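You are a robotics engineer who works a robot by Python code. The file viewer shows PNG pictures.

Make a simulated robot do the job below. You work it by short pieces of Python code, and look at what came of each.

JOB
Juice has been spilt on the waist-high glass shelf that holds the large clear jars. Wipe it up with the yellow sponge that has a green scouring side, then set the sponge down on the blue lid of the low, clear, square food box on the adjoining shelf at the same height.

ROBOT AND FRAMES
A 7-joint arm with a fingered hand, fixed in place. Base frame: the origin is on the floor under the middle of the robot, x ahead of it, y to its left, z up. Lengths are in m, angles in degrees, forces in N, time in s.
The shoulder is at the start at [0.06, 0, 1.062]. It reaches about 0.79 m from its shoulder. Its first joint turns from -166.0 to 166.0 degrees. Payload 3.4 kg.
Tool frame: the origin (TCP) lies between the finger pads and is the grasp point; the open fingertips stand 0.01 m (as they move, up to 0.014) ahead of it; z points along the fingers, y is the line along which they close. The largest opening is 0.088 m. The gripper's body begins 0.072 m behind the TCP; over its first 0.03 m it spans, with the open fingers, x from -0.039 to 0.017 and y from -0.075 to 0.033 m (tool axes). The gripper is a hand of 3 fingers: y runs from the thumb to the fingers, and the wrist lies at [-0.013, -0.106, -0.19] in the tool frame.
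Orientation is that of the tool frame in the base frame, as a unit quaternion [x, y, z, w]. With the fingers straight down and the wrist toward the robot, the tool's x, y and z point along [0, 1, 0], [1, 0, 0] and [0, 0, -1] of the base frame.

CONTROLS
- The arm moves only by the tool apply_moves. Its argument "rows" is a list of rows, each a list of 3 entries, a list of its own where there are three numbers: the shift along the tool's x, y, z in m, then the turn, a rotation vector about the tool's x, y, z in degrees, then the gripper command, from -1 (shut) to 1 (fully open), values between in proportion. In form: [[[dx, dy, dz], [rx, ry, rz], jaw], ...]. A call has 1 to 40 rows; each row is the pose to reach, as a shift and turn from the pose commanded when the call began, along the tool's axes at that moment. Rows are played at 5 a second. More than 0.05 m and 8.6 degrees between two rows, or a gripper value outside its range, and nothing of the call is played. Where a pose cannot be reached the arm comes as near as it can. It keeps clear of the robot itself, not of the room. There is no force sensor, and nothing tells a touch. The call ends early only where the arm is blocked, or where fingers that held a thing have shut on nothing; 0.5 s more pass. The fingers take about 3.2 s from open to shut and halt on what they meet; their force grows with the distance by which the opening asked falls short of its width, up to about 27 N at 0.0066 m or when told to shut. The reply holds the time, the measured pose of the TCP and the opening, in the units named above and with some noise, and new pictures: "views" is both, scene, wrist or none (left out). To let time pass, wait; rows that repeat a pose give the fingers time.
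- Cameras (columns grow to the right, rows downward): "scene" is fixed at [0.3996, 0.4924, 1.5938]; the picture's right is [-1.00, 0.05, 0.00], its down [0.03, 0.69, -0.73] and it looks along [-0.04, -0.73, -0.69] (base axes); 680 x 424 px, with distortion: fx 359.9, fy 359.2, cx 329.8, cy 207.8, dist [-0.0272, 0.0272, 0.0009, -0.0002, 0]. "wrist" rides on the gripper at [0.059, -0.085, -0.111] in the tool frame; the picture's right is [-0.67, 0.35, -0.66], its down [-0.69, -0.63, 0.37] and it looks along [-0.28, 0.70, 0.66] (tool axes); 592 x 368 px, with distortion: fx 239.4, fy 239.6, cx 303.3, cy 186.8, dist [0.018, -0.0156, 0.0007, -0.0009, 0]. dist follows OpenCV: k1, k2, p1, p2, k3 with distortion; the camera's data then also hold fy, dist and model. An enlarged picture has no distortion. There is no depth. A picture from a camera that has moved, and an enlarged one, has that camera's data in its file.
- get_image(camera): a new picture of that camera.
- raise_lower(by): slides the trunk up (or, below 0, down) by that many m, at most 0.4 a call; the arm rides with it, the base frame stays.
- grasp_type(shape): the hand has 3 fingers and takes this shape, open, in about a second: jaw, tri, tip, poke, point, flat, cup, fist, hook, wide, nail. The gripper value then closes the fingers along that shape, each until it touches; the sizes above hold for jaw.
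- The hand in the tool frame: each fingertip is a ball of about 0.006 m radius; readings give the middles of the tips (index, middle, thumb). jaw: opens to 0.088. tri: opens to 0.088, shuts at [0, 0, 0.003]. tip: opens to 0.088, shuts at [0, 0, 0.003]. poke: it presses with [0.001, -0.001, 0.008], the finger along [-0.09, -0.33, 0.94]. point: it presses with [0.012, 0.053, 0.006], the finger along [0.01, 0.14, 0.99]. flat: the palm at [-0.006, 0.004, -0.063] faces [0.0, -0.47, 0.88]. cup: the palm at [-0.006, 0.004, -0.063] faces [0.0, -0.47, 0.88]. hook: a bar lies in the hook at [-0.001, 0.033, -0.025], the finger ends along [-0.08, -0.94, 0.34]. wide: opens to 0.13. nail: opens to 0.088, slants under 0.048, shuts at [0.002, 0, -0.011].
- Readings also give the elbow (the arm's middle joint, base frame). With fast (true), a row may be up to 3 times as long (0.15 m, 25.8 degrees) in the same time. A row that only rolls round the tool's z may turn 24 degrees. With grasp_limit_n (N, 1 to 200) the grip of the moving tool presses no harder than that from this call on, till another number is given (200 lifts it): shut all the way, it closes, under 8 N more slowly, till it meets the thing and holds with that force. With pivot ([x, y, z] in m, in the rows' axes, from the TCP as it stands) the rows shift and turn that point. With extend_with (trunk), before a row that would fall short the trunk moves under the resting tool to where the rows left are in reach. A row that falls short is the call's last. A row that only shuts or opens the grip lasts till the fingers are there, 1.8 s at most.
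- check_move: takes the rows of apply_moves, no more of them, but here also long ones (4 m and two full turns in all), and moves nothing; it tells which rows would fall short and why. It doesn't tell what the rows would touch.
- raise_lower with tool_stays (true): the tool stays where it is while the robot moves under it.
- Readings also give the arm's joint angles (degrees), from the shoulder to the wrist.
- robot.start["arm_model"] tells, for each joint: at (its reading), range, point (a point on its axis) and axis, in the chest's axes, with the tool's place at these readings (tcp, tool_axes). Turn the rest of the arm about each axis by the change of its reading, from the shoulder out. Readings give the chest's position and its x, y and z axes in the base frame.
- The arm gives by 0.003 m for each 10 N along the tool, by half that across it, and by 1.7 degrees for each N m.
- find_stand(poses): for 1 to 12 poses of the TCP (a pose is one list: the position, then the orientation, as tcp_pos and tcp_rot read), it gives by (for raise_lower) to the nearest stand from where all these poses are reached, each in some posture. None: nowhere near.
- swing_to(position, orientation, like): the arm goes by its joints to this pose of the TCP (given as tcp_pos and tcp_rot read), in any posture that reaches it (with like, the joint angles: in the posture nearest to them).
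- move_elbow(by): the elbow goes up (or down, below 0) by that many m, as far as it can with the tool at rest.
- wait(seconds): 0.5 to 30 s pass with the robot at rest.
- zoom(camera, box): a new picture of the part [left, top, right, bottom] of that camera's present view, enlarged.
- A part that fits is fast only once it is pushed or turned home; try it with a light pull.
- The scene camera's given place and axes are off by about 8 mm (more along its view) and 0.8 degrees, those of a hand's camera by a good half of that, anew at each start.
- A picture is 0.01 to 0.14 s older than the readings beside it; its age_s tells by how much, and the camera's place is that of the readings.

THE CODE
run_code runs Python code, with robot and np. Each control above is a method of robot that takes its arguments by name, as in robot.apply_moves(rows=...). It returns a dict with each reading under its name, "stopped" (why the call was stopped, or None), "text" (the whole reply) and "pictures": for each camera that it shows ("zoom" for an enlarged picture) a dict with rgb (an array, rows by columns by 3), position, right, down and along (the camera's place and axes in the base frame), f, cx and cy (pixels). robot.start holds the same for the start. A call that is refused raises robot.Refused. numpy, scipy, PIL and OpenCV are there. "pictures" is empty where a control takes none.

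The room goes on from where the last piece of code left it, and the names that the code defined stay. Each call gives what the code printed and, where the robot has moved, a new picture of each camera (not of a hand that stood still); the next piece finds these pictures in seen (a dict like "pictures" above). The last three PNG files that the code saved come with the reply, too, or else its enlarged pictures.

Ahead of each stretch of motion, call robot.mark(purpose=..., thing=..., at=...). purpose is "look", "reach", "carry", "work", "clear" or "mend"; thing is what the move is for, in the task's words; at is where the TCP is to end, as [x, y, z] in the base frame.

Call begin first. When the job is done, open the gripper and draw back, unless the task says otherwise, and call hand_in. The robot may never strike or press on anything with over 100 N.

Request:
begin()

```text
The code runs in /workdir/runs/start0.
time: 0.0
tcp_pos: [0.3375, -0.2194, 1.0909]
tcp_rot: [0.708, 0.706, 0.0, 0.001]
width: 0.0876
shape: jaw
fingertips: [[0.0053, 0.0487, 0.0018], [-0.0095, 0.0502, 0.003], [-0.0004, -0.0494, 0.0011]]
joint angles: [26.0, -13.2, -24.0, 116.0, 28.0, 54.4, -62.7]
elbow: [0.0274, -0.0004, 1.3235]
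trunk travel left (down, up): [-0.535, 0.055]
chest position: [-0.0011, 0.0017, 1.0619]
chest axes: [[1.0, -0.0004, 0.0007], [0.0004, 1.0, -0.0002], [-0.0007, 0.0002, 1.0]]
at 0 s; pictures: scene, wrist
```

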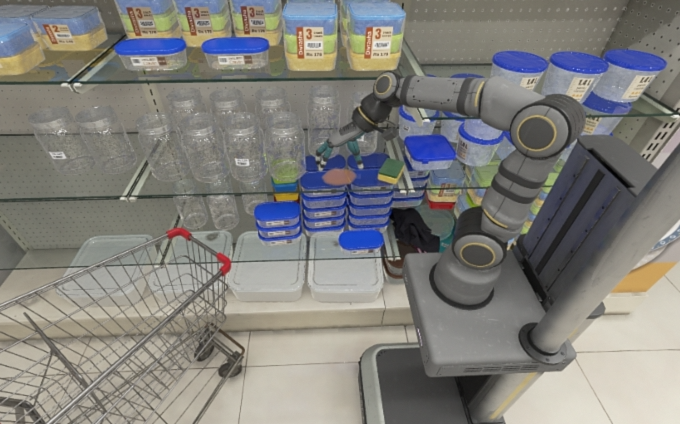

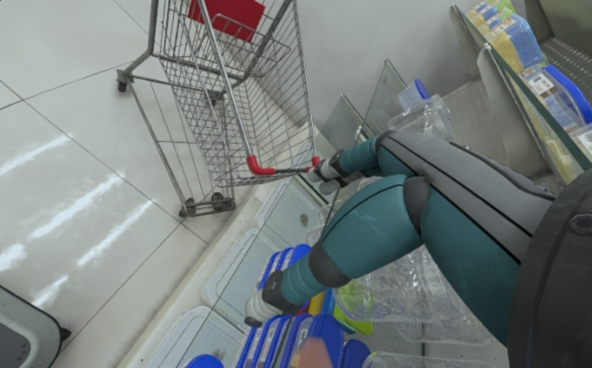

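```python
print(robot.start.keys())
print(robot.start['arm_model'])
for k,v in robot.start['pictures'].items():
    print(k,{a:b for a,b in v.items() if a!='rgb'})
z1=robot.zoom(camera='scene',box=[290,110,480,230])
z2=robot.zoom(camera='scene',box=[360,125,470,195])
z3=robot.zoom(camera='scene',box=[220,40,520,260])
```

```text
dict_keys(['stopped', 'text', 'time', 'tcp_pos', 'tcp_rot', 'width', 'shape', 'fingertips', 'joint angles', 'elbow', 'trunk travel left (down, up)', 'chest position', 'chest axes', 'pictures', 'arm_model'])
{'at': [26.03, -13.16, -23.99, 116.04, 27.96, 54.4, -62.71], 'range': [[-164.0, 164.0], [-84.0, 118.0], [-147.0, 147.0], [2.0, 147.0], [-164.0, 164.0], [-115.0, 115.0], [-172.0, 172.0]], 'point': [[0.0607, -0.0002, -0.1532], [0.0608, -0.0003, 0.0003], [0.0449, 0.0075, 0.0764], [0.029, -0.0002, 0.261], [0.0964, -0.0803, 0.2701], [0.2332, -0.233, 0.2191], [0.2753, -0.233, 0.1632]], 'axis': [[-0.0007, 0.0002, -1.0], [0.4388, 0.8986, -0.0001], [-0.2038, 0.0996, 0.9739], [0.7567, 0.6472, 0.0922], [0.6476, -0.7228, -0.2413], [0.7104, 0.4581, 0.5344], [0.6012, -0.0001, -0.7991]], 'slides': [False, False, False, False, False, False, False], 'tcp': [0.339, -0.2203, 0.0293], 'tool_axes': [[0.0005, 1.0, 0.0003], [1.0, -0.0005, -0.0008], [-0.0008, 0.0003, -1.0]]}
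scene {'position': array([0.3996, 0.4924, 1.5938]), 'right': array([-0.9987,  0.0505,  0.    ]), 'down': array([ 0.0346,  0.6851, -0.7277]), 'along': array([-0.0367, -0.7267, -0.6859]), 'f': 359.9, 'cx': 329.8, 'cy': 207.8, 'fy': 359.2, 'dist': array([-0.0272,  0.0272,  0.0009, -0.0002,  0.    ]), 'model': 'radial', 'age_s': 0.114}
wrist {'position': array([ 0.2532, -0.1607,  1.2043]), 'right': array([ 0.3493, -0.6699,  0.6551]), 'down': array([-0.6302, -0.6854, -0.3648]), 'along': array([ 0.6933, -0.2855, -0.6616]), 'f': 239.4, 'cx': 303.3, 'cy': 186.8, 'fy': 239.6, 'dist': array([ 0.018 , -0.0156,  0.0007, -0.0009,  0.    ]), 'model': 'radial', 'age_s': 0.115}
at 0 s; pictures: 002_zoom.png, 003_zoom.png, 004_zoom.png
```

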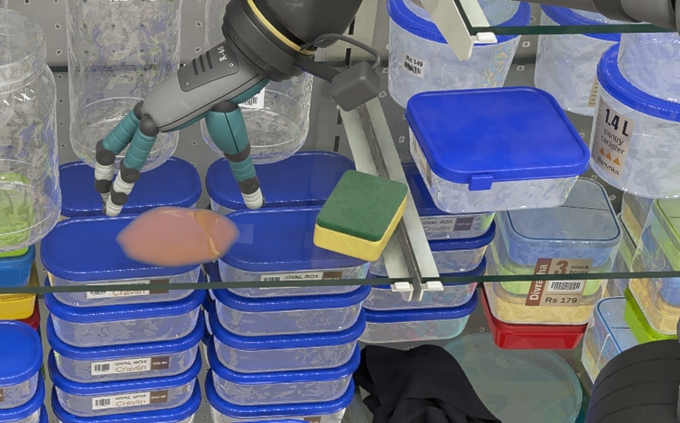

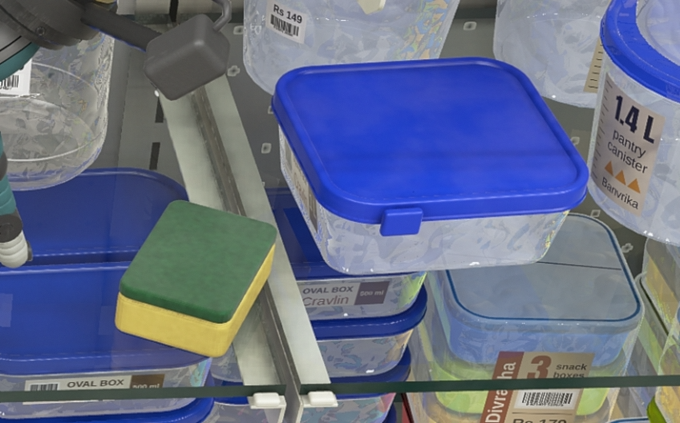

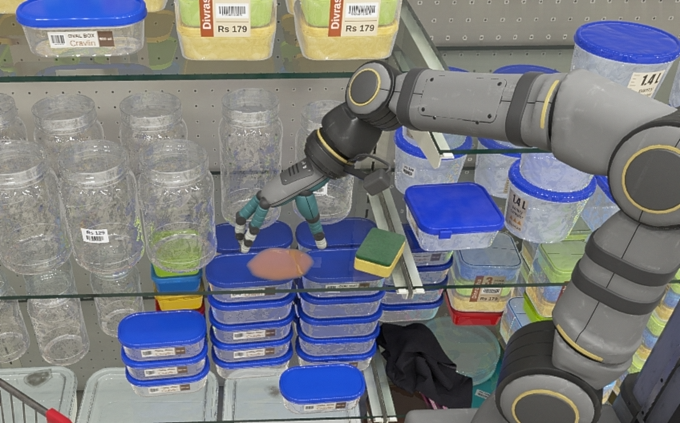

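```python
import cv2
from PIL import Image
from scipy.spatial.transform import Rotation as R
def ray(p,u,v):
    fy=p.get('fy',p['f'])
    K=np.array([[p['f'],0,p['cx']],[0,fy,p['cy']],[0,0,1]])
    if 'dist' in p and p['dist'] is not None:
        xy=cv2.undistortPoints(np.array([[[u,v]]],float),K,np.array(p['dist'],float))[0,0]
    else: xy=[(u-p['cx'])/p['f'],(v-p['cy'])/fy]
    d=np.array(p['right'])*xy[0]+np.array(p['down'])*xy[1]+np.array(p['along'])
    return np.array(p['position']),d/np.linalg.norm(d)
def onz(p,u,v,z):
    o,d=ray(p,u,v); return o+d*(z-o[2])/d[2]
def proj(p,X):
    X=np.atleast_2d(X)-p['position']
    c=np.stack([X@p['right'],X@p['down'],X@p['along']],1)
    fy=p.get('fy',p['f'])
    K=np.array([[p['f'],0,p['cx']],[0,fy,p['cy']],[0,0,1]])
    d=np.array(p['dist'],float) if p.get('dist') is not None else np.zeros(5)
    return cv2.projectPoints(c,np.zeros(3),np.zeros(3),K,d)[0][:,0]
def tri(*rs):
    A=np.zeros((3,3));b=np.zeros(3)
    for o,d in rs:
        M=np.eye(3)-np.outer(d,d);A+=M;b+=M@o
    X=np.linalg.solve(A,b)
    return X,[float(np.linalg.norm(np.cross(X-o,d))) for o,d in rs]
np.set_printoptions(precision=4,suppress=True)
S0=robot.start['pictures']['scene'];W0=robot.start['pictures']['wrist']
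Z1=z1['pictures']['zoom'];Z2=z2['pictures']['zoom'];Z3=z3['pictures']['zoom']
print({a:b for a,b in Z1.items() if a!='rgb'})
w1=robot.zoom(camera='wrist',box=[220,230,440,368])['pictures']['zoom']
w2=robot.zoom(camera='wrist',box=[300,0,592,200])['pictures']['zoom']
s4=robot.zoom(camera='scene',box=[0,30,340,240])['pictures']['zoom']
```

```text
{'position': array([0.3996, 0.4924, 1.5938]), 'right': array([-0.9987,  0.0505,  0.    ]), 'down': array([ 0.0346,  0.6851, -0.7277]), 'along': array([-0.0367, -0.7267, -0.6859]), 'f': 1260.1, 'cx': 145.2, 'cy': 345.2, 'age_s': 0.114}
at 0 s; pictures: 005_zoom.png, 006_zoom.png, 007_zoom.png
```

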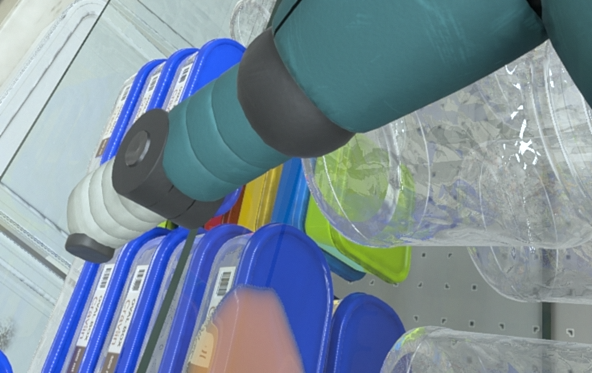

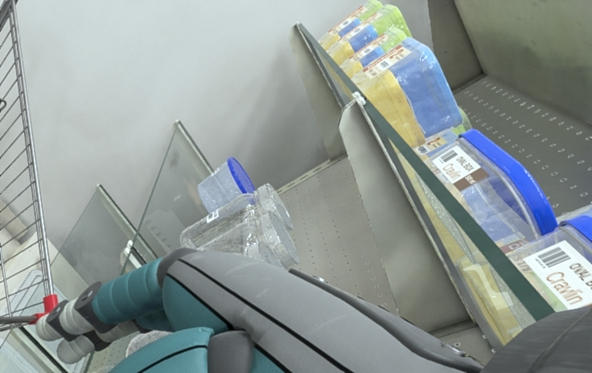

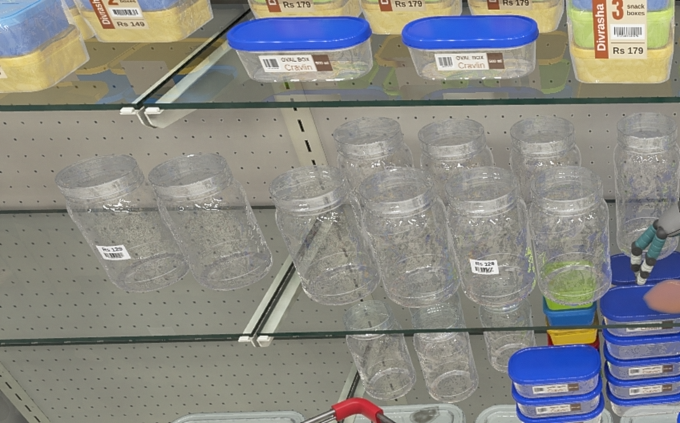

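```python
def plane(p,a,b):
    o,d1=ray(p,*a);_,d2=ray(p,*b);n=np.cross(d1,d2);n/=np.linalg.norm(n);return n,n@o
def line(P1,P2,xs=(0.1,0.3,0.5,0.9)):
    for x in xs:
        A=np.array([P1[0],P2[0],[1,0,0]]);print(np.linalg.solve(A,[P1[1],P2[1],x]))
print('front edge');line(plane(Z1,(0,290),(680,274)),plane(w1,(195,232),(142,372)))
print('upper edge');line(plane(Z3,(0,76),(340,75)),plane(w2,(362,100),(545,315)))
print('spill tip',tri(ray(Z1,117,238),ray(w1,250,287)))
print('upper clip',tri(ray(s4,140,112),ray(w2,358,98)))
print('clip',tri(ray(s4,255,340),ray(w2,129,247)))
for nm,b in [('a',[315,155,365,190]),('b',[370,152,415,188]),('c',[395,125,465,175])]:
    globals()['Z'+nm]=robot.zoom(camera='scene',box=b)['pictures']['zoom']
```

```text
front edge
[ 0.1    -0.4724  0.7614]
[ 0.3    -0.4675  0.7681]
[ 0.5    -0.4625  0.7748]
[ 0.9    -0.4527  0.7882]
upper edge
[ 0.1    -0.3329  1.2309]
[ 0.3    -0.3398  1.2317]
[ 0.5    -0.3468  1.2324]
[ 0.9    -0.3606  1.234 ]
spill tip (array([ 0.382 , -0.4667,  0.8392]), [0.006287343086578068, 0.006287343086578391])
upper clip (array([ 0.9785, -0.3723,  1.2266]), [0.009633879301265046, 0.009633879301264943])
clip (array([ 0.9872, -0.3755,  0.86  ]), [0.011952046230296323, 0.011952046230296514])
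at 0 s; pictures: 008_zoom.png, 009_zoom.png, 010_zoom.png
```

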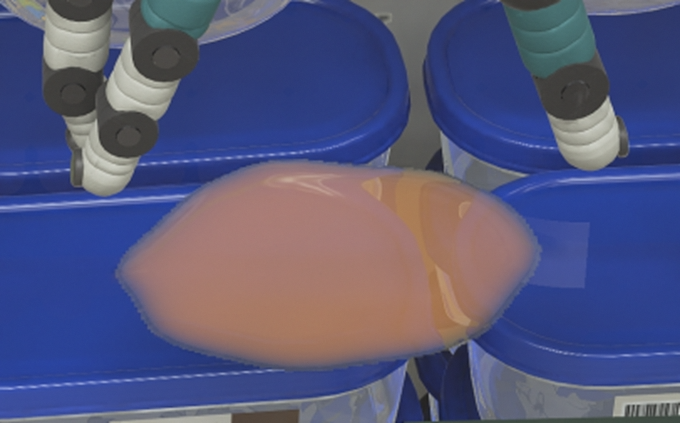

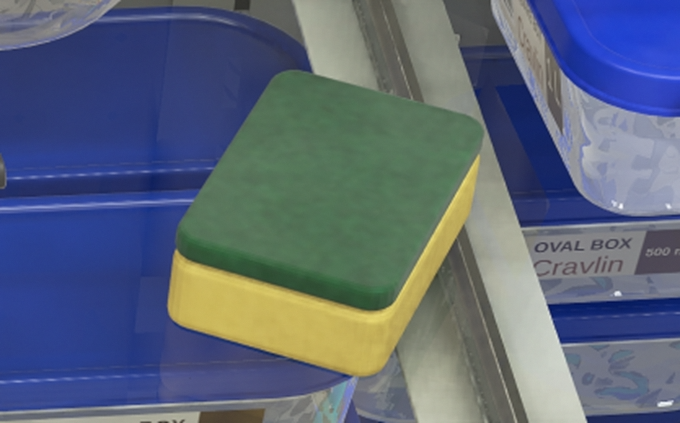

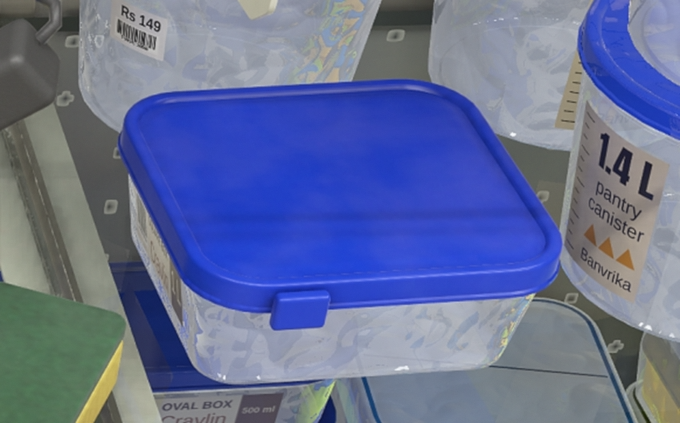

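```python
st=robot.start
def pose(r): return np.array(r['tcp_pos']),R.from_quat(r['tcp_rot'])
P,Q=pose(st)
tips=P+Q.apply(st['fingertips'])
print(tips)
print(proj(Za,tips)); print(proj(W0,tips)); print(proj(w1,tips)); print(proj(w2,tips))
for z in (0.80,0.83,0.86):
    print(z)
    print(' sponge bottom',[onz(Zb,*p,z) for p in [(168,318),(378,378)]])
    print(' sponge top',[onz(Zb,*p,z+0.03) for p in [(170,245),(390,300),(492,118),(285,62)]])
    print(' spill',[onz(Za,*p,z) for p in [(117,272),(541,255),(300,160),(320,367)]])
    print(' edge',onz(Z1,0,287,z),onz(Z1,680,271,z))
    print(' box bottom',onz(Zc,190,385,z),onz(Zc,505,368,z))
    print(' box top',[onz(Zc,*p,z+0.06) for p in [(110,97),(450,75),(575,268),(195,292)]])
```

```text
[[ 0.3862 -0.2142  1.0892]
 [ 0.3877 -0.229   1.088 ]
 [ 0.2881 -0.2197  1.0897]]
[[104.3108  46.5667]
 [ 94.8359   8.4772]
 [593.2118  13.8686]]
[[312.295  180.1111]
 [324.1969 192.5217]
 [255.1104 310.9723]]
[[ 248.1752 -132.6365]
 [ 280.2919  -99.1775]
 [  94.7045  218.3435]]
[[ 44.702  337.5362]
 [ 66.0055 359.7299]
 [-57.097  570.3457]]
0.8
 sponge bottom [array([ 0.1808, -0.4879,  0.8   ]), array([ 0.123 , -0.4567,  0.8   ])]
 sponge top [array([ 0.1834, -0.485 ,  0.83  ]), array([ 0.1234, -0.4559,  0.83  ]), array([ 0.0757, -0.5428,  0.83  ]), array([ 0.134 , -0.5751,  0.83  ])]
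 spill [array([ 0.3785, -0.5063,  0.8   ]), array([ 0.2533, -0.508 ,  0.8   ]), array([ 0.3213, -0.5577,  0.8   ]), array([ 0.3219, -0.4598,  0.8   ])]
 edge [ 0.493  -0.4375  0.8   ] [-0.1714 -0.428   0.8   ]
 box bottom [ 0.0485 -0.5309  0.8   ] [-0.0906 -0.536   0.8   ]
 box top [array([ 0.0648, -0.6655,  0.86  ]), array([-0.093, -0.676,  0.86 ]), array([-0.103 , -0.5247,  0.86  ]), array([ 0.0593, -0.5159,  0.86  ])]
0.83
 sponge bottom [array([ 0.189 , -0.4509,  0.83  ]), array([ 0.1334, -0.4208,  0.83  ])]
 sponge top [array([ 0.1919, -0.4466,  0.86  ]), array([ 0.1343, -0.4187,  0.86  ]), array([ 0.0884, -0.5021,  0.86  ]), array([ 0.1444, -0.5332,  0.86  ])]
 spill [array([ 0.3793, -0.4685,  0.83  ]), array([ 0.2589, -0.4702,  0.83  ]), array([ 0.3243, -0.5181,  0.83  ]), array([ 0.3248, -0.4239,  0.83  ])]
 edge [ 0.4895 -0.4024  0.83  ] [-0.1499 -0.3932  0.83  ]
 box bottom [ 0.0618 -0.4922  0.83  ] [-0.0721 -0.4971  0.83  ]
 box top [array([ 0.0785, -0.6182,  0.89  ]), array([-0.0729, -0.6283,  0.89  ]), array([-0.0824, -0.4832,  0.89  ]), array([ 0.0732, -0.4747,  0.89  ])]
0.86
 sponge bottom [array([ 0.1973, -0.4138,  0.86  ]), array([ 0.1439, -0.385 ,  0.86  ])]
 sponge top [array([ 0.2004, -0.4082,  0.89  ]), array([ 0.1451, -0.3814,  0.89  ]), array([ 0.1011, -0.4615,  0.89  ]), array([ 0.1548, -0.4913,  0.89  ])]
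 spill [array([ 0.3801, -0.4308,  0.86  ]), array([ 0.2644, -0.4324,  0.86  ]), array([ 0.3272, -0.4784,  0.86  ]), array([ 0.3278, -0.3879,  0.86  ])]
 edge [ 0.486  -0.3673  0.86  ] [-0.1283 -0.3584  0.86  ]
 box bottom [ 0.0751 -0.4535  0.86  ] [-0.0536 -0.4582  0.86  ]
 box top [array([ 0.0922, -0.5708,  0.92  ]), array([-0.0527, -0.5805,  0.92  ]), array([-0.0619, -0.4416,  0.92  ]), array([ 0.0871, -0.4334,  0.92  ])]
at 0 s; pictures: none, as the robot has not moved
```

```python
for nm,b in [('d',[440,222,520,282]),('e',[495,100,585,165]),('f',[355,62,420,108])]:
    globals()['Z'+nm]=robot.zoom(camera='scene',box=b)['pictures']['zoom']
am=st['arm_model'];C=np.array(st['chest position']);CA=np.array(st['chest axes'])
for j,Z in [(1,Zd),(3,Ze),(5,Zf)]:
    p=C+np.array(am['point'][j])@CA;a=np.array(am['axis'][j])@CA
    print(j,proj(Z,[p+a*s for s in (0,0.03,0.05,0.07)]))
```

```text
1 [[363.5187  33.1449]
 [352.2597 103.6294]
 [344.3953 152.8632]
 [336.2245 204.0146]]
3 [[421.663   68.1269]
 [373.5444 100.1582]
 [339.7601 122.6475]
 [304.5081 146.1139]]
5 [[386.5997 134.2301]
 [311.1455  91.3754]
 [258.2729  61.346 ]
 [203.1944  30.0638]]
at 0 s; pictures: 011_zoom.png, 012_zoom.png, 013_zoom.png
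```

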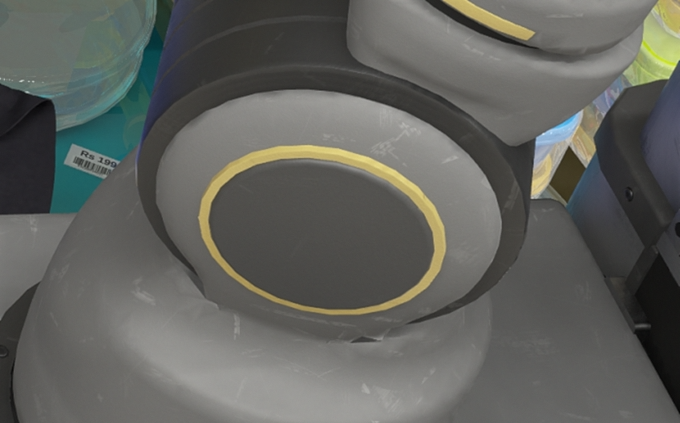

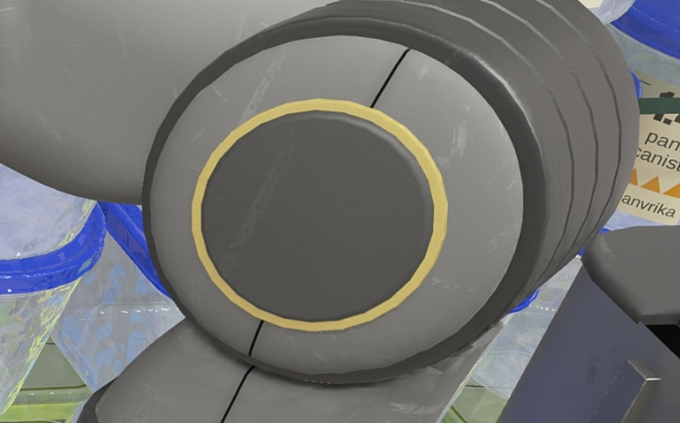

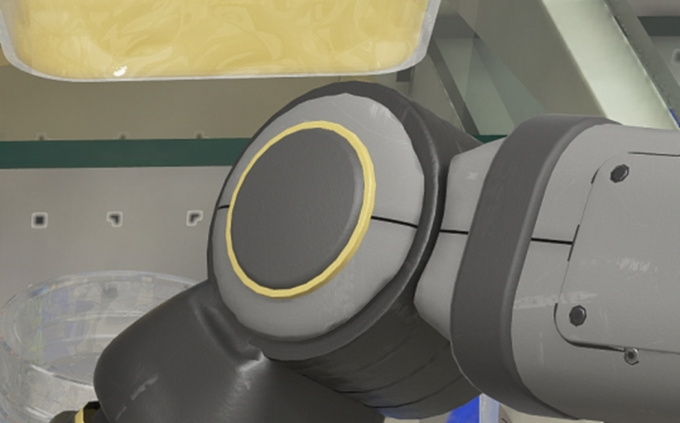

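```python
from scipy.optimize import least_squares
def corr(p,x):
    # x: translation (cam axes), rotvec (cam axes)
    q=dict(p);M=np.stack([p['right'],p['down'],p['along']],1)
    q['position']=np.array(p['position'])+M@x[:3]
    M2=M@R.from_rotvec(x[3:6]).as_matrix()
    q['right'],q['down'],q['along']=M2.T
    return q
def angres(p,X,uv): return (proj(p,X)[0]-np.array(uv))/p['f']
def lineres(p,uv,X0,dv):
    o,d=ray(p,*uv);n=np.cross(X0-o,dv);n/=np.linalg.norm(n);return n@d
def res(x,show=False):
    xs,xw=x[:6],x[6:12];s=x[12:15];yaw,y1,z1_,y2,z2_=x[15:20];pts=x[20:].reshape(-1,3)
    r=list(xs[:3]/[.006,.006,.012])+list(xs[3:]/np.radians(.8))+list(xw[:3]/.004)+list(xw[3:]/np.radians(.45))
    for t,uv in zip(tips,[(104,170),(84,133),(595,143)]): r+=list(angres(corr(Za,xs),t,uv)/.003)
    for j,Z,uv,ss in zip((1,3,5),(Zd,Ze,Zf),[(323,229),(319,215),(301,209)],s):
        p=C+np.array(am['point'][j])@CA;a=np.array(am['axis'][j])@CA
        r+=list(angres(corr(Z,xs),p+a*ss,uv)/.004)
    for t,Z,uv in zip(tips,(w2,w2,w1),[(48,328),(68,352),(88,215)]): r+=list(angres(corr(Z,xw),t,uv)/.012)
    dv=np.array([np.cos(yaw),np.sin(yaw),0])
    for Z,c,uv in [(Z1,xs,(0,290)),(Z1,xs,(680,274)),(s4,xs,(0,343)),(s4,xs,(280,335)),(w1,xw,(195,232)),(w1,xw,(142,372))]:
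        r.append(lineres(corr(Z,c),uv,np.array([.3,y1,z1_]),dv)/.003)
    for Z,c,uv in [(Z3,xs,(0,76)),(Z3,xs,(340,75)),(s4,xs,(0,108)),(w2,xw,(362,100)),(w2,xw,(545,315)),(w2,xw,(298,25))]:
        r.append(lineres(corr(Z,c),uv,np.array([.3,y2,z2_]),dv)/.003)
    for X,(A,a,B,b) in zip(pts,[(Z1,(117,238),w1,(250,287)),(s4,(140,112),w2,(358,98)),(s4,(255,340),w2,(129,247))]):
        r+=list(angres(corr(A,xs),X,a)/.003)+list(angres(corr(B,xw),X,b)/.01)
    r.append((pts[0,2]-z1_-.003)/.003)
    return np.array(r)
x0=np.r_[np.zeros(12),.05,.05,.03,0,-.38,.85,-.35,1.22,.38,-.46,.85,.98,-.37,1.22,.98,-.37,.86]
sol=least_squares(res,x0);x=sol.x
print(x[:3],np.degrees(x[3:6]),x[6:9],np.degrees(x[9:12]),x[12:]);print(res(x).round(1))
print(np.sqrt(np.diag(np.linalg.inv(sol.jac.T@sol.jac))))
xs,xw=x[:6],x[6:12]
z=x[17]+.003
c=lambda Z:corr(Z,xs)
print(' sponge bottom',[onz(c(Zb),*p,z) for p in [(168,318),(378,378)]])
print(' sponge top',[onz(c(Zb),*p,z+0.03) for p in [(170,245),(390,300),(492,118),(285,62)]])
print(' spill',[onz(c(Za),*p,z) for p in [(117,272),(541,255),(300,160),(320,367)]])
print(' box bottom',onz(c(Zc),190,385,z),onz(c(Zc),505,368,z))
print(' box top',[onz(c(Zc),*p,z+0.06) for p in [(110,97),(450,75),(575,268),(195,292)]])
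print(' jars',[onz(c(Z1),*p,z) for p in [(58,215),(125,165),(255,163)]])
```

```text
[-0.0001 -0.0066 -0.0078] [ 1.1     0.1229 -0.4775] [-0.0004  0.0027  0.003 ] [-0.0005  0.1615 -0.0732] [ 0.0494  0.0465  0.0314  0.0042 -0.3985  0.8682 -0.3993  1.2377  0.3768
 -0.4543  0.8723  0.9895 -0.3837  1.2342  0.9848 -0.3829  0.8691]
[-0.  -1.1 -0.6  1.4  0.2 -0.6 -0.1  0.7  0.7 -0.   0.4 -0.2 -0.2 -0.1
  0.6 -0.2 -0.8 -0.2  0.4  0.1 -0.1 -0.1  0.1 -0.1 -0.6  0.6 -0.3  0.4
  0.4 -0.4 -0.2 -0.7 -0.4 -0.2  0.3  0.1  0.8 -0.6 -0.3 -0.1  0.1 -0.2
  0.   1.8  1.5  0.4 -0.   0.1  0.1  0.  -0.  -0.1 -0.2  0.   0.4]
[0.0051 0.0045 0.0053 0.0055 0.0057 0.0052 0.0013 0.0014 0.0026 0.0053
 0.0053 0.0066 0.0049 0.0075 0.0051 0.0098 0.0081 0.0094 0.0069 0.0024
 0.0036 0.0103 0.0094 0.0079 0.0081 0.0038 0.0106 0.011  0.0096]
 sponge bottom [array([ 0.19  , -0.4502,  0.8712]), array([ 0.1352, -0.4208,  0.8712])]
 sponge top [array([ 0.1932, -0.4447,  0.9012]), array([ 0.1364, -0.4174,  0.9012]), array([ 0.0908, -0.5024,  0.9012]), array([ 0.1462, -0.533 ,  0.9012])]
 spill [array([ 0.3775, -0.4652,  0.8712]), array([ 0.2589, -0.4687,  0.8712]), array([ 0.3235, -0.516 ,  0.8712]), array([ 0.3238, -0.421 ,  0.8712])]
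 box bottom [ 0.0641 -0.4939  0.8712] [-0.0688 -0.5009  0.8712]
 box top [array([ 0.0809, -0.6194,  0.9312]), array([-0.0698, -0.6324,  0.9312]), array([-0.078 , -0.4848,  0.9312]), array([ 0.0763, -0.4737,  0.9312])]
 jars [array([ 0.4331, -0.5055,  0.8712]), array([ 0.3648, -0.5894,  0.8712]), array([ 0.2307, -0.5883,  0.8712])]
at 0 s; pictures: none, as the robot has not moved
```

```python
def onx(p,u,v,xx):
    o,d=ray(p,u,v); return o+d*(xx-o[0])/d[0]
def ony(p,u,v,yy):
    o,d=ray(p,u,v); return o+d*(yy-o[1])/d[1]
print([onx(corr(w2,xw),*p,0.975) for p in [(352,100),(339,125),(360,190),(398,285)]])
for nm,b in [('g',[385,40,565,170]),('h',[250,75,410,195])]:
    globals()['Z'+nm]=robot.zoom(camera='scene',box=b)['pictures']['zoom']
w3=robot.zoom(camera='wrist',box=[420,20,592,230])['pictures']['zoom']
```

```text
[array([ 0.975 , -0.3768,  1.2274]), array([ 0.975 , -0.3959,  1.2051]), array([ 0.975 , -0.4936,  1.1916]), array([ 0.975 , -0.6667,  1.1758])]
at 0 s; pictures: 014_zoom.png, 015_zoom.png, 016_zoom.png
```

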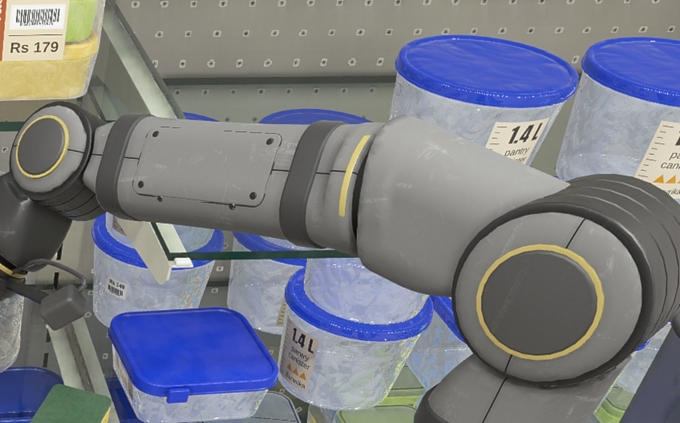

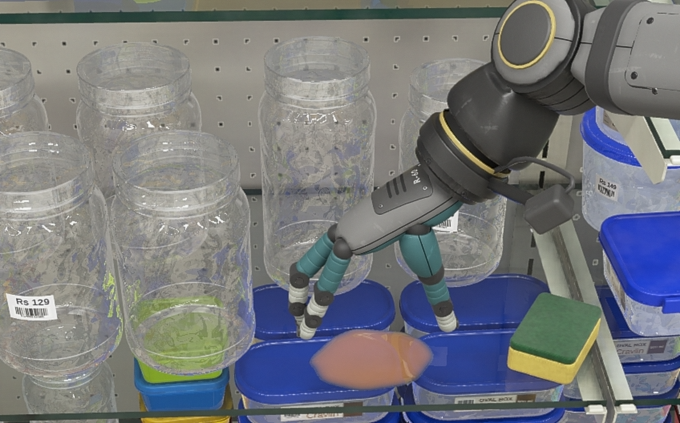

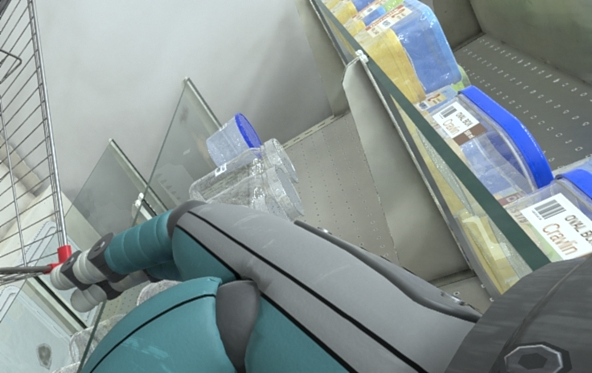

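```python
g=c(Zg)
for yy in (-0.36,-0.40,-0.44,-0.48):
    print(yy,[ony(g,*p,yy) for p in [(168,257),(340,253),(183,263),(163,283)]])
print('low clips',[ony(c(Z2),*p,-0.40) for p in [(268,400),(320,398),(293,390)]])
print('left edge of upper adj shelf',[onx(g,*p,0.105) for p in [(168,255),(152,222),(163,283),(130,240)]])
print('upper main bracket',[onx(g,*p,0.125) for p in [(100,0),(175,115),(95,20),(150,112)]])
print('canister', [onz(g,*p,0.871) for p in [(283,385),(335,408),(385,390)]])
print('canister lid', [onz(g,*p,0.99) for p in [(285,295),(360,340),(432,312)]])
h=c(Zh)
print('jar base',[onz(h,*p,0.875) for p in [(250,340),(190,378),(130,350),(372,265),(320,293),(268,265),(450,287),(502,258)]])
print('jar top',[ony(h,*p,yy) for p,yy in [((175,160),-0.51),((315,58),-0.65)]])
for nm,b in [('i',[405,85,475,130]),('j',[520,30,680,150]),('k',[370,0,500,90])]:
    globals()['Z'+nm]=robot.zoom(camera='scene',box=b)['pictures']['zoom']
```

```text
-0.36 [array([ 0.1107, -0.36  ,  1.141 ]), array([-0.0331, -0.36  ,  1.1422]), array([ 0.0971, -0.36  ,  1.1353]), array([ 0.1106, -0.36  ,  1.117 ])]
-0.4 [array([ 0.0972, -0.4   ,  1.1193]), array([-0.0534, -0.4   ,  1.1205]), array([ 0.083 , -0.4   ,  1.1133]), array([ 0.097 , -0.4   ,  1.0942])]
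-0.44 [array([ 0.0837, -0.44  ,  1.0976]), array([-0.0737, -0.44  ,  1.0989]), array([ 0.0688, -0.44  ,  1.0914]), array([ 0.0835, -0.44  ,  1.0714])]
-0.48 [array([ 0.0701, -0.48  ,  1.0759]), array([-0.094 , -0.48  ,  1.0772]), array([ 0.0546, -0.48  ,  1.0694]), array([ 0.0699, -0.48  ,  1.0485])]
low clips [array([ 0.1125, -0.4   ,  0.8578]), array([ 0.0841, -0.4   ,  0.8584]), array([ 0.0998, -0.4   ,  0.8645])]
left edge of upper adj shelf [array([ 0.105 , -0.378 ,  1.1331]), array([ 0.105 , -0.4374,  1.1332]), array([ 0.105 , -0.3765,  1.1076]), array([ 0.105 , -0.4936,  1.0868])]
upper main bracket [array([ 0.125 , -0.6567,  1.2508]), array([ 0.125 , -0.3663,  1.2568]), array([ 0.125 , -0.6662,  1.2295]), array([ 0.125 , -0.4325,  1.2327])]
canister [array([-0.117 , -0.5622,  0.871 ]), array([-0.1602, -0.5166,  0.871 ]), array([-0.2279, -0.5485,  0.871 ])]
canister lid [array([-0.0866, -0.5538,  0.99  ]), array([-0.1338, -0.4654,  0.99  ]), array([-0.2269, -0.5151,  0.99  ])]
jar base [array([ 0.4347, -0.4969,  0.875 ]), array([ 0.4903, -0.4393,  0.875 ]), array([ 0.5495, -0.4849,  0.875 ]), array([ 0.3078, -0.6242,  0.875 ]), array([ 0.3641, -0.5745,  0.875 ]), array([ 0.4167, -0.6279,  0.875 ]), array([ 0.2305, -0.5806,  0.875 ]), array([ 0.1694, -0.6327,  0.875 ])]
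jar top [array([ 0.4929, -0.51  ,  1.0618]), array([ 0.3656, -0.65  ,  1.0904])]
at 0 s; pictures: 017_zoom.png, 018_zoom.png, 019_zoom.png
```

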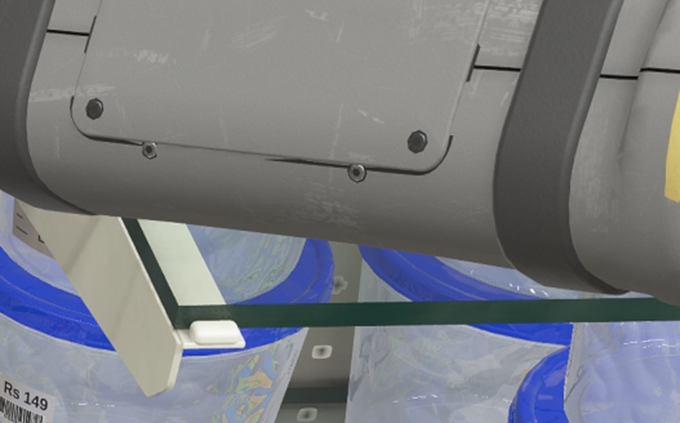

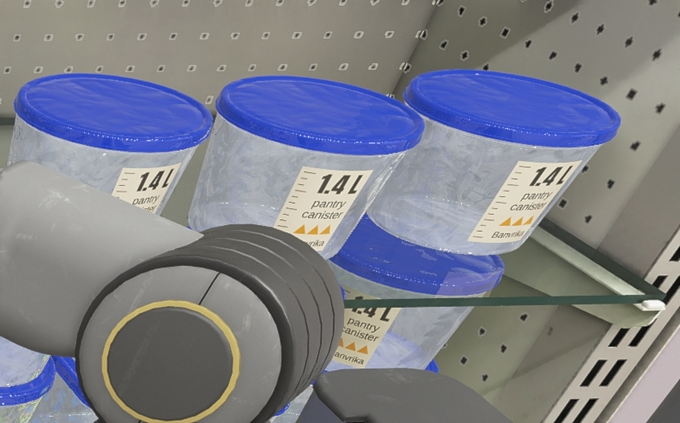

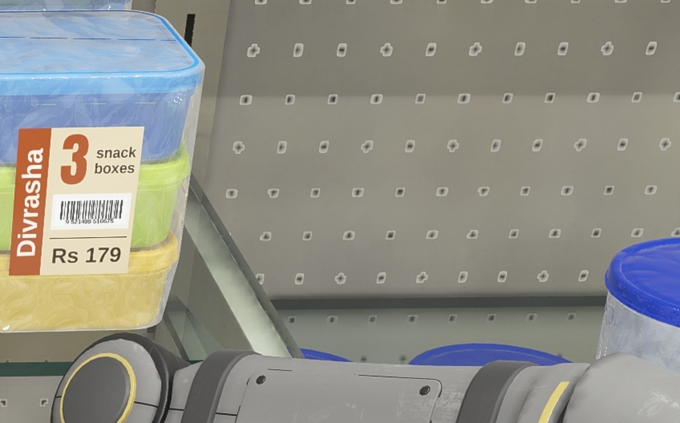

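```python
from scipy.spatial.transform import Slerp
def ori(yaw,th):
    y=np.radians(yaw);t=np.radians(th)
    a=np.array([np.cos(y),np.sin(y),0]);b=np.array([-np.sin(y),np.cos(y),0]);zz=-np.cos(t)*np.array([0,0,1.])-np.sin(t)*b
    return R.from_matrix(np.stack([np.cross(a,zz),a,zz],1))
cmd=[P.copy(),Q]
def mkrows(poses):
    return [[Q0.inv().apply(p-P0).tolist(),np.degrees((Q0.inv()*q).as_rotvec()).tolist(),float(j)] for (P0,Q0) in [cmd] for p,q,j in poses]
def seg(p0,q0,p1,q1,n,j,ts=None):
    sl=Slerp([0,1],R.concatenate([q0,q1]))
    if ts is None: ts=np.linspace(0,1,n+1)[1:]
    return [(np.array(p0)+(np.array(p1)-np.array(p0))*t,sl(t),j) for t in ts]
log=[]
def go(poses,**kw):
    r=robot.apply_moves(rows=mkrows(poses),views='both',**kw)
    print(r['text'])
    if not r['stopped']: cmd[:]=[np.array(poses[-1][0]),poses[-1][1]]
    p,q=pose(r);print('cmd',cmd[0],'err',p-cmd[0],np.degrees((q*cmd[1].inv()).as_rotvec()))
    log.append(r);return r
Qg=ori(-27,65);Pg=np.array([0.1456,-0.467,0.891]);Ppre=np.array([0.173,-0.414,0.95])
path=seg(P,Q,Ppre,Qg,15,1)
for p,q,j in path:
    cam=dict(W0);cam['position']=p+q.apply(Q.inv().apply(W0['position']-P))
    for k in('right','down','along'):cam[k]=(q*Q.inv()).apply(W0[k])
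    print(p,'wrist',p+q.apply([-0.013,-0.106,-0.19]),'cam',cam['position'],proj(cam,[[0.142,-0.474,0.9],[0.32,-0.467,0.87],[0,-0.55,0.93]]).round().ravel())
full=path+[(Pg,Qg,1),(np.array([0.2,-0.46,0.9]),ori(-10,65),1),(np.array([0.37,-0.46,0.89]),ori(0,65),1),(np.array([0.2,-0.47,0.97]),ori(-20,65),1),(np.array([0.0,-0.53,0.97]),ori(-25,65),1),(np.array([0.0,-0.53,0.95]),ori(-25,65),1)]
print(robot.check_move(rows=mkrows(full))['text'])
```

```text
[ 0.3265 -0.2324  1.0815] wrist [ 0.2236 -0.2277  1.2735] cam [ 0.246  -0.1631  1.1916] [  260.   552.   298.   357.   355. -1003.]
[ 0.3156 -0.2453  1.0721] wrist [ 0.2164 -0.2237  1.265 ] cam [ 0.2391 -0.1659  1.1782] [248. 520. 289. 333. 308. 108.]
[ 0.3046 -0.2583  1.0627] wrist [ 0.2098 -0.2197  1.2551] cam [ 0.2323 -0.1691  1.1639] [238. 488. 280. 311. 272. 449.]
[ 0.2936 -0.2713  1.0533] wrist [ 0.2035 -0.2159  1.2439] cam [ 0.2257 -0.1729  1.1488] [229. 458. 273. 290. 247. 553.]
[ 0.2827 -0.2843  1.0439] wrist [ 0.1977 -0.2124  1.2314] cam [ 0.2193 -0.1772  1.1329] [221. 430. 267. 270. 229. 576.]
[ 0.2717 -0.2972  1.0345] wrist [ 0.1923 -0.2094  1.2175] cam [ 0.213  -0.1821  1.1164] [215. 405. 262. 251. 216. 568.]
[ 0.2607 -0.3102  1.0251] wrist [ 0.1873 -0.2069  1.2024] cam [ 0.2067 -0.1877  1.0992] [210. 382. 258. 232. 206. 549.]
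[ 0.2498 -0.3232  1.0158] wrist [ 0.1825 -0.205   1.1861] cam [ 0.2005 -0.1941  1.0815] [206. 360. 256. 213. 198. 527.]
[ 0.2388 -0.3362  1.0064] wrist [ 0.178  -0.2039  1.1686] cam [ 0.1943 -0.2012  1.0631] [203. 341. 254. 194. 192. 504.]
[ 0.2278 -0.3491  0.997 ] wrist [ 0.1738 -0.2036  1.1499] cam [ 0.1881 -0.2092  1.0443] [201. 322. 254. 175. 187. 482.]
[ 0.2169 -0.3621  0.9876] wrist [ 0.1697 -0.2042  1.1302] cam [ 0.1819 -0.218   1.0251] [201. 304. 256. 155. 183. 462.]
[ 0.2059 -0.3751  0.9782] wrist [ 0.1657 -0.2058  1.1095] cam [ 0.1755 -0.2276  1.0055] [202. 288. 260. 135. 180. 443.]
[ 0.1949 -0.3881  0.9688] wrist [ 0.1619 -0.2085  1.0878] cam [ 0.1691 -0.2382  0.9856] [205. 272. 266. 114. 179. 426.]
[ 0.184  -0.401   0.9594] wrist [ 0.1581 -0.2123  1.0653] cam [ 0.1625 -0.2496  0.9655] [210. 257. 275.  93. 179. 411.]
[ 0.173 -0.414  0.95 ] wrist [ 0.1542 -0.2173  1.0421] cam [ 0.1558 -0.262   0.9452] [218. 244. 288.  71. 181. 397.]
every row is in reach
fingertips at the last pose, as now bent (base frame): [[0.046, -0.552, 0.945], [0.044, -0.558, 0.957], [-0.045, -0.511, 0.95]]
at 0 s; pictures: scene, wrist
```

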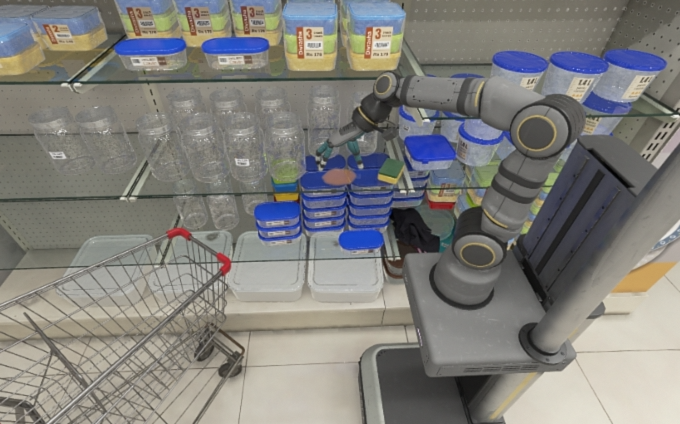

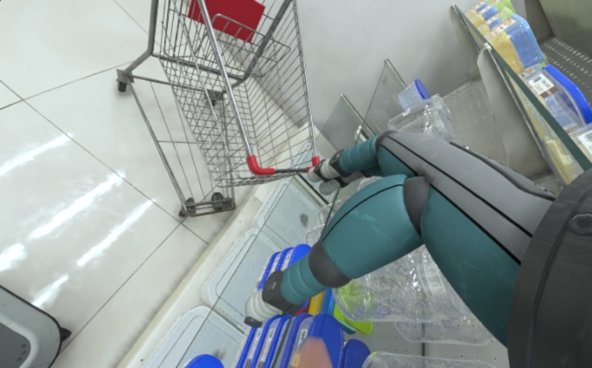

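```python
robot.mark(purpose='reach',thing='yellow sponge with a green scouring side',at=Pg.tolist())
r1=go(path[:11])
W1=r1['pictures']['wrist'];S1=r1['pictures']['scene']
def zm(cam,b): return robot.zoom(camera=cam,box=b)['pictures']['zoom']
w1a=zm('wrist',[130,250,290,360]);w1b=zm('wrist',[190,110,330,200]);s1a=zm('scene',[335,130,435,195])
```

```text
time: 2.6
tcp_pos: [0.2184, -0.3631, 0.987]
tcp_rot: [0.743, 0.534, -0.344, 0.212]
width: 0.0879
shape: jaw
fingertips: [[0.0053, 0.0487, 0.0018], [-0.0095, 0.0502, 0.003], [-0.0004, -0.0494, 0.0011]]
joint angles: [89.0, -11.0, 26.3, 144.7, -4.3, -10.0, -54.2]
elbow: [0.0754, 0.0159, 1.3253]
joints allow a turn about the tool's z of: [0.0, -10.0]
trunk travel left (down, up): [-0.535, 0.055]
chest position: [-0.001, 0.0015, 1.0619]
chest axes: [[1.0, 0.0, 0.0007], [0.0, 1.0, 0.0], [-0.0007, 0.0, 1.0]]
cmd [ 0.2169 -0.3621  0.9876] err [ 0.0015 -0.001  -0.0006] [ 0.2026 -0.1014  0.187 ]
at 3 s; pictures: scene, wrist, 023_zoom.png, 024_zoom.png, 025_zoom.png
```

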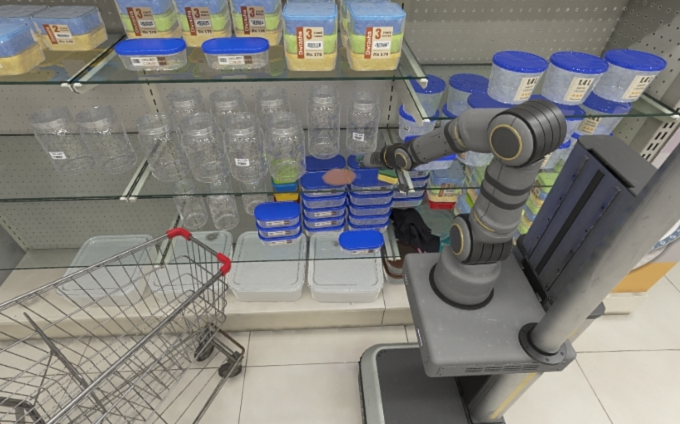

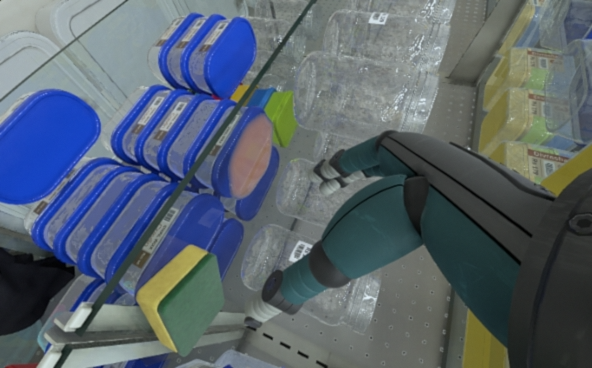

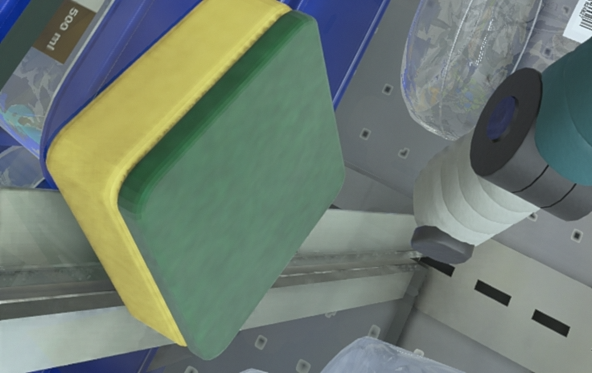

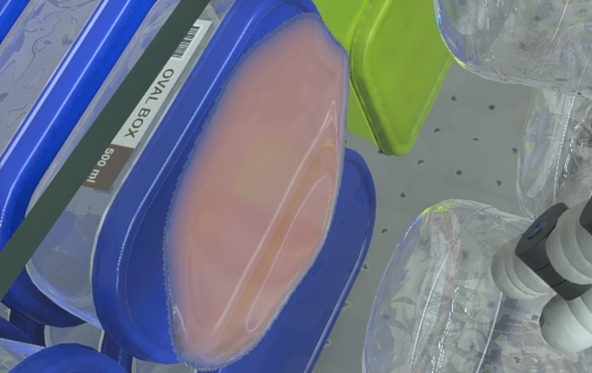

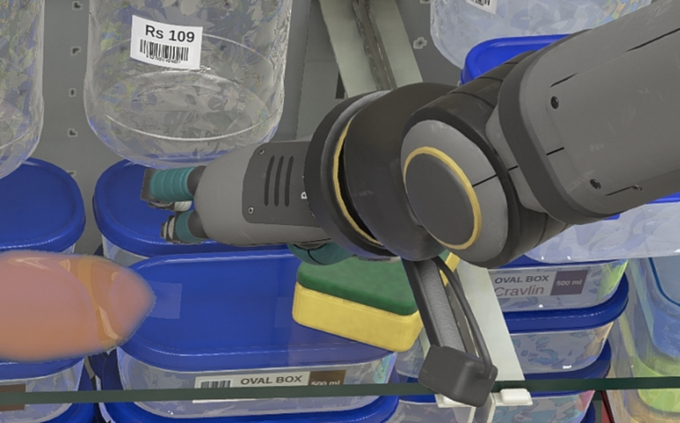

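```python
w1c=zm('wrist',[85,238,280,362]);w1d=zm('wrist',[20,270,160,360])
def mask_sponge(p):
    hsv=cv2.cvtColor(p['rgb'],cv2.COLOR_RGB2HSV);H,S,V=[hsv[...,i].astype(int) for i in range(3)]
    m=((H>18)&(H<90)&(S>70)&(V>35)).astype(np.uint8)
    m=cv2.morphologyEx(m,cv2.MORPH_OPEN,np.ones((5,5)))
    n,l,s_,_=cv2.connectedComponentsWithStats(m);k=l[m.shape[0]//2,m.shape[1]//2]
    cs,_=cv2.findContours((l==k).astype(np.uint8),cv2.RETR_EXTERNAL,cv2.CHAIN_APPROX_NONE)
    return max(cs,key=len)[:,0].astype(float)
cA=mask_sponge(Zb);cB=mask_sponge(w1c)
def draw(p,pts,name,col=(255,0,0)):
    im=p['rgb'].copy()
    for u,v in pts: cv2.circle(im,(int(round(u)),int(round(v))),1,col,-1)
    Image.fromarray(im).save(name)
draw(Zb,cA[::8],'a.png');draw(w1c,cB[::8],'b.png');Image.fromarray(w1d['rgb']).save('c.png')
```

```text
at 3 s; pictures: a.png, b.png, c.png
```

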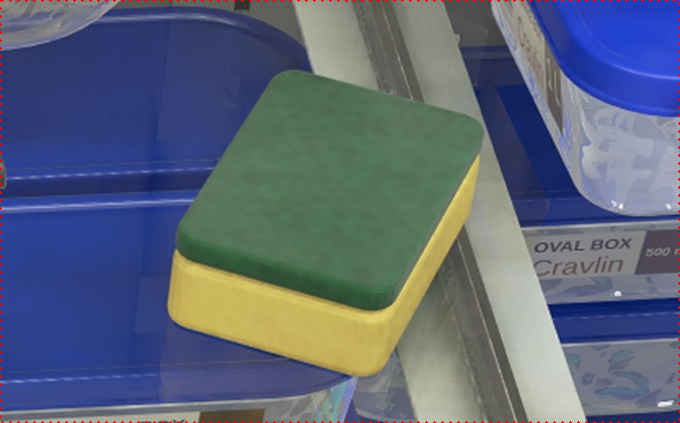

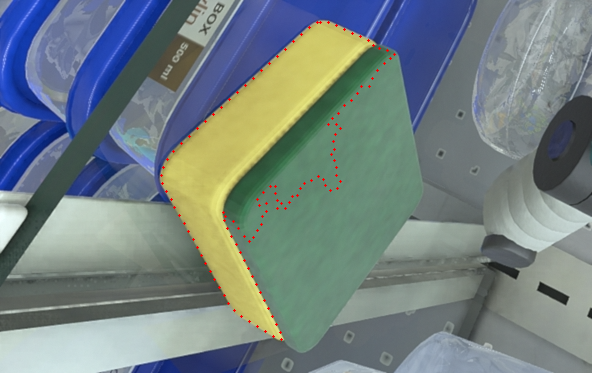

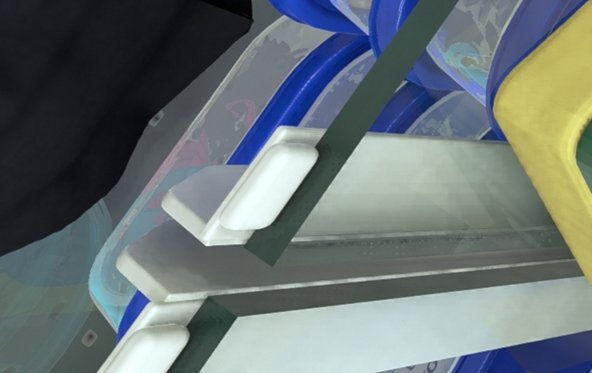

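```python
def mask_sponge(p):
    im=cv2.GaussianBlur(p['rgb'],(3,3),0).astype(int);r_,g_,b_=im[...,0],im[...,1],im[...,2]
    m=(((g_-r_>14)&(g_-b_>7))|((r_-b_>45)&(g_-b_>35))|((g_-b_>18)&(g_>r_+5))).astype(np.uint8)
    m=cv2.morphologyEx(m,cv2.MORPH_CLOSE,np.ones((7,7)));m=cv2.morphologyEx(m,cv2.MORPH_OPEN,np.ones((5,5)))
    n,l,s_,_=cv2.connectedComponentsWithStats(m);k=l[m.shape[0]//2,m.shape[1]//2]
    cs,_=cv2.findContours((l==k).astype(np.uint8),cv2.RETR_EXTERNAL,cv2.CHAIN_APPROX_NONE)
    return max(cs,key=len)[:,0].astype(float)
cA=mask_sponge(Zb)[::16];cB=mask_sponge(w1c)[::16]
from scipy.spatial import ConvexHull
def box_pts(cx,cy,z0,yaw,w,l,h,rad=0.006,ch=0.0015):
    out=[]
    for zz,ins in [(0,ch),(ch,0),(h-ch,0),(h,ch)]:
        for k,(sx,sy) in enumerate([(1,1),(-1,1),(-1,-1),(1,-1)]):
            for a in np.linspace(0,np.pi/2,6)+k*np.pi/2:
                out.append([sx*(w/2-rad)+(rad-ins)*np.cos(a),sy*(l/2-rad)+(rad-ins)*np.sin(a),zz])
    return R.from_euler('z',yaw).apply(out)+[cx,cy,z0]
def silres(p,pts3,cont):
    eq=ConvexHull(proj(p,pts3)).equations
    return (cont@eq[:,:2].T+eq[:,2]).max(1)/p['f']
def res2(y):
    x=y[:29];sp=y[29:35];zs=y[35];e=y[36:42].reshape(3,2)
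    r=list(res(x));xs,xw=x[:6],x[6:12]
    B=box_pts(sp[0],sp[1],zs,*sp[2:])
    r+=list(silres(corr(Zb,xs),B,cA)/.0008)+list(silres(corr(w1c,xw),B,cB)/.005)
    r.append((zs-x[17]-.003)/.001)
    for E,(A,a,Bc,b) in zip(e,[(Za,(117,272),w1b,(316,13)),(Za,(541,255),w1b,(205,374)),(Z2,(285,385),w1d,(273,266))]):
        X=np.r_[E,zs];r+=list(angres(corr(A,xs),X,a)/.0015)+list(angres(corr(Bc,xw),X,b)/.008)
    dv=np.array([np.cos(x[15]),np.sin(x[15]),0])
    for Z,uv in [(w1d,(260,252)),(w1d,(438,0)),(w1b,(195,0)),(W1,(313,0))]:
        r.append(lineres(corr(Z,xw),uv,np.array([.3,x[16],x[17]]),dv)/.004)
    return np.array(r)
sol2=least_squares(res2,np.r_[x,0.142,-0.474,-0.47,0.063,0.096,0.03,0.871,0.377,-0.465,0.259,-0.468,0.1,-0.4],x_scale=0.01)
y=sol2.x;sd=np.sqrt(np.diag(np.linalg.inv(sol2.jac.T@sol2.jac)))
print(y[:3],np.degrees(y[3:6]),y[6:9],np.degrees(y[9:12]),y[15:20]);print('sponge',y[29:36],np.degrees(y[31]),sd[29:36]);print(y[36:]);print(res2(y).round(1))
xs,xw=y[:6],y[6:12];B=box_pts(y[29],y[30],y[35],*y[31:35])
draw(Zb,proj(corr(Zb,xs),B),'a.png');draw(w1c,proj(corr(w1c,xw),B),'b.png')
```

```text
[ 0.0006 -0.0073 -0.0088] [ 0.9272  0.1103 -0.7836] [0.0027 0.0042 0.0031] [ 0.4797 -0.6982  0.4776] [ 0.0102 -0.3953  0.8653 -0.4023  1.2337]
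sponge [ 0.142  -0.4741 -0.5013  0.0623  0.0925  0.0332  0.8681] -28.722572687308432 [0.0011 0.003  0.0074 0.0005 0.0014 0.0009 0.0016]
[ 0.3776 -0.4555  0.2584 -0.4741  0.1053 -0.3984]
[ 0.1 -1.2 -0.7  1.2  0.1 -1.   0.7  1.1  0.8  1.1 -1.6  1.1 -0.2 -0.9
  0.7 -1.  -0.8 -0.8 -0.1 -0.   0.1  0.1  0.3 -0.5 -0.8  0.5 -0.4  0.3
 -0.2 -0.6  0.2 -0.1 -0.3 -0.   0.1 -0.1  0.8 -0.2 -0.7 -0.4  0.3 -0.7
 -0.   2.2  1.8  0.6  0.  -0.1 -0.2 -0.  -0.  -0.1 -0.1  0.   0.5 -0.3
  0.6  0.7  0.5  0.4  0.2  0.3  0.2  0.1 -0.1  0.  -0.   0.6  0.6  0.6
  0.6 -0.2 -0.  -0.2 -0.2 -0.1 -0.3 -0.3 -0.5 -0.4 -0.4 -0.6 -0.5 -0.4
  0.6  0.5  0.5  0.4  0.4  0.3  0.2  0.2  0.1  0.1  0.3  0.6  0.6  0.3
 -0.2 -0.4 -0.3 -0.1 -0.2 -0.4 -0.5 -0.3 -0.4 -0.2 -0.4  0.8 -0.7 -0.8
  0.5  0.6  0.5  0.5  0.4  0.4  0.3  0.3  0.2 -0.2 -0.5 -0.1 -0.1  0.6
  0.5  0.5  0.1  0.1 -0.3 -0.6 -0.2  0.2 -0.8 -0.  -1.7 -1.8 -3.  -2.6
 -1.8 -1.6 -1.9 -2.3 -2.2 -1.9  0.1  3.9  4.3  7.9  9.1  5.9  1.9 -1.8
 -2.4 -0.5 -0.8 -0.6 -0.6 -1.2 -1.2 -1.2 -1.3 -1.  -0.1  0.3  0.2  0.4
  0.2 -0.2  0.1  2.9  4.   2.3 -0.1 -1.8 -2.3 -1.3 -0.3 -0.3 -0.2  0.1
 -0.  -0.   0.1  0.1]
at 3 s; pictures: a.png, b.png
```

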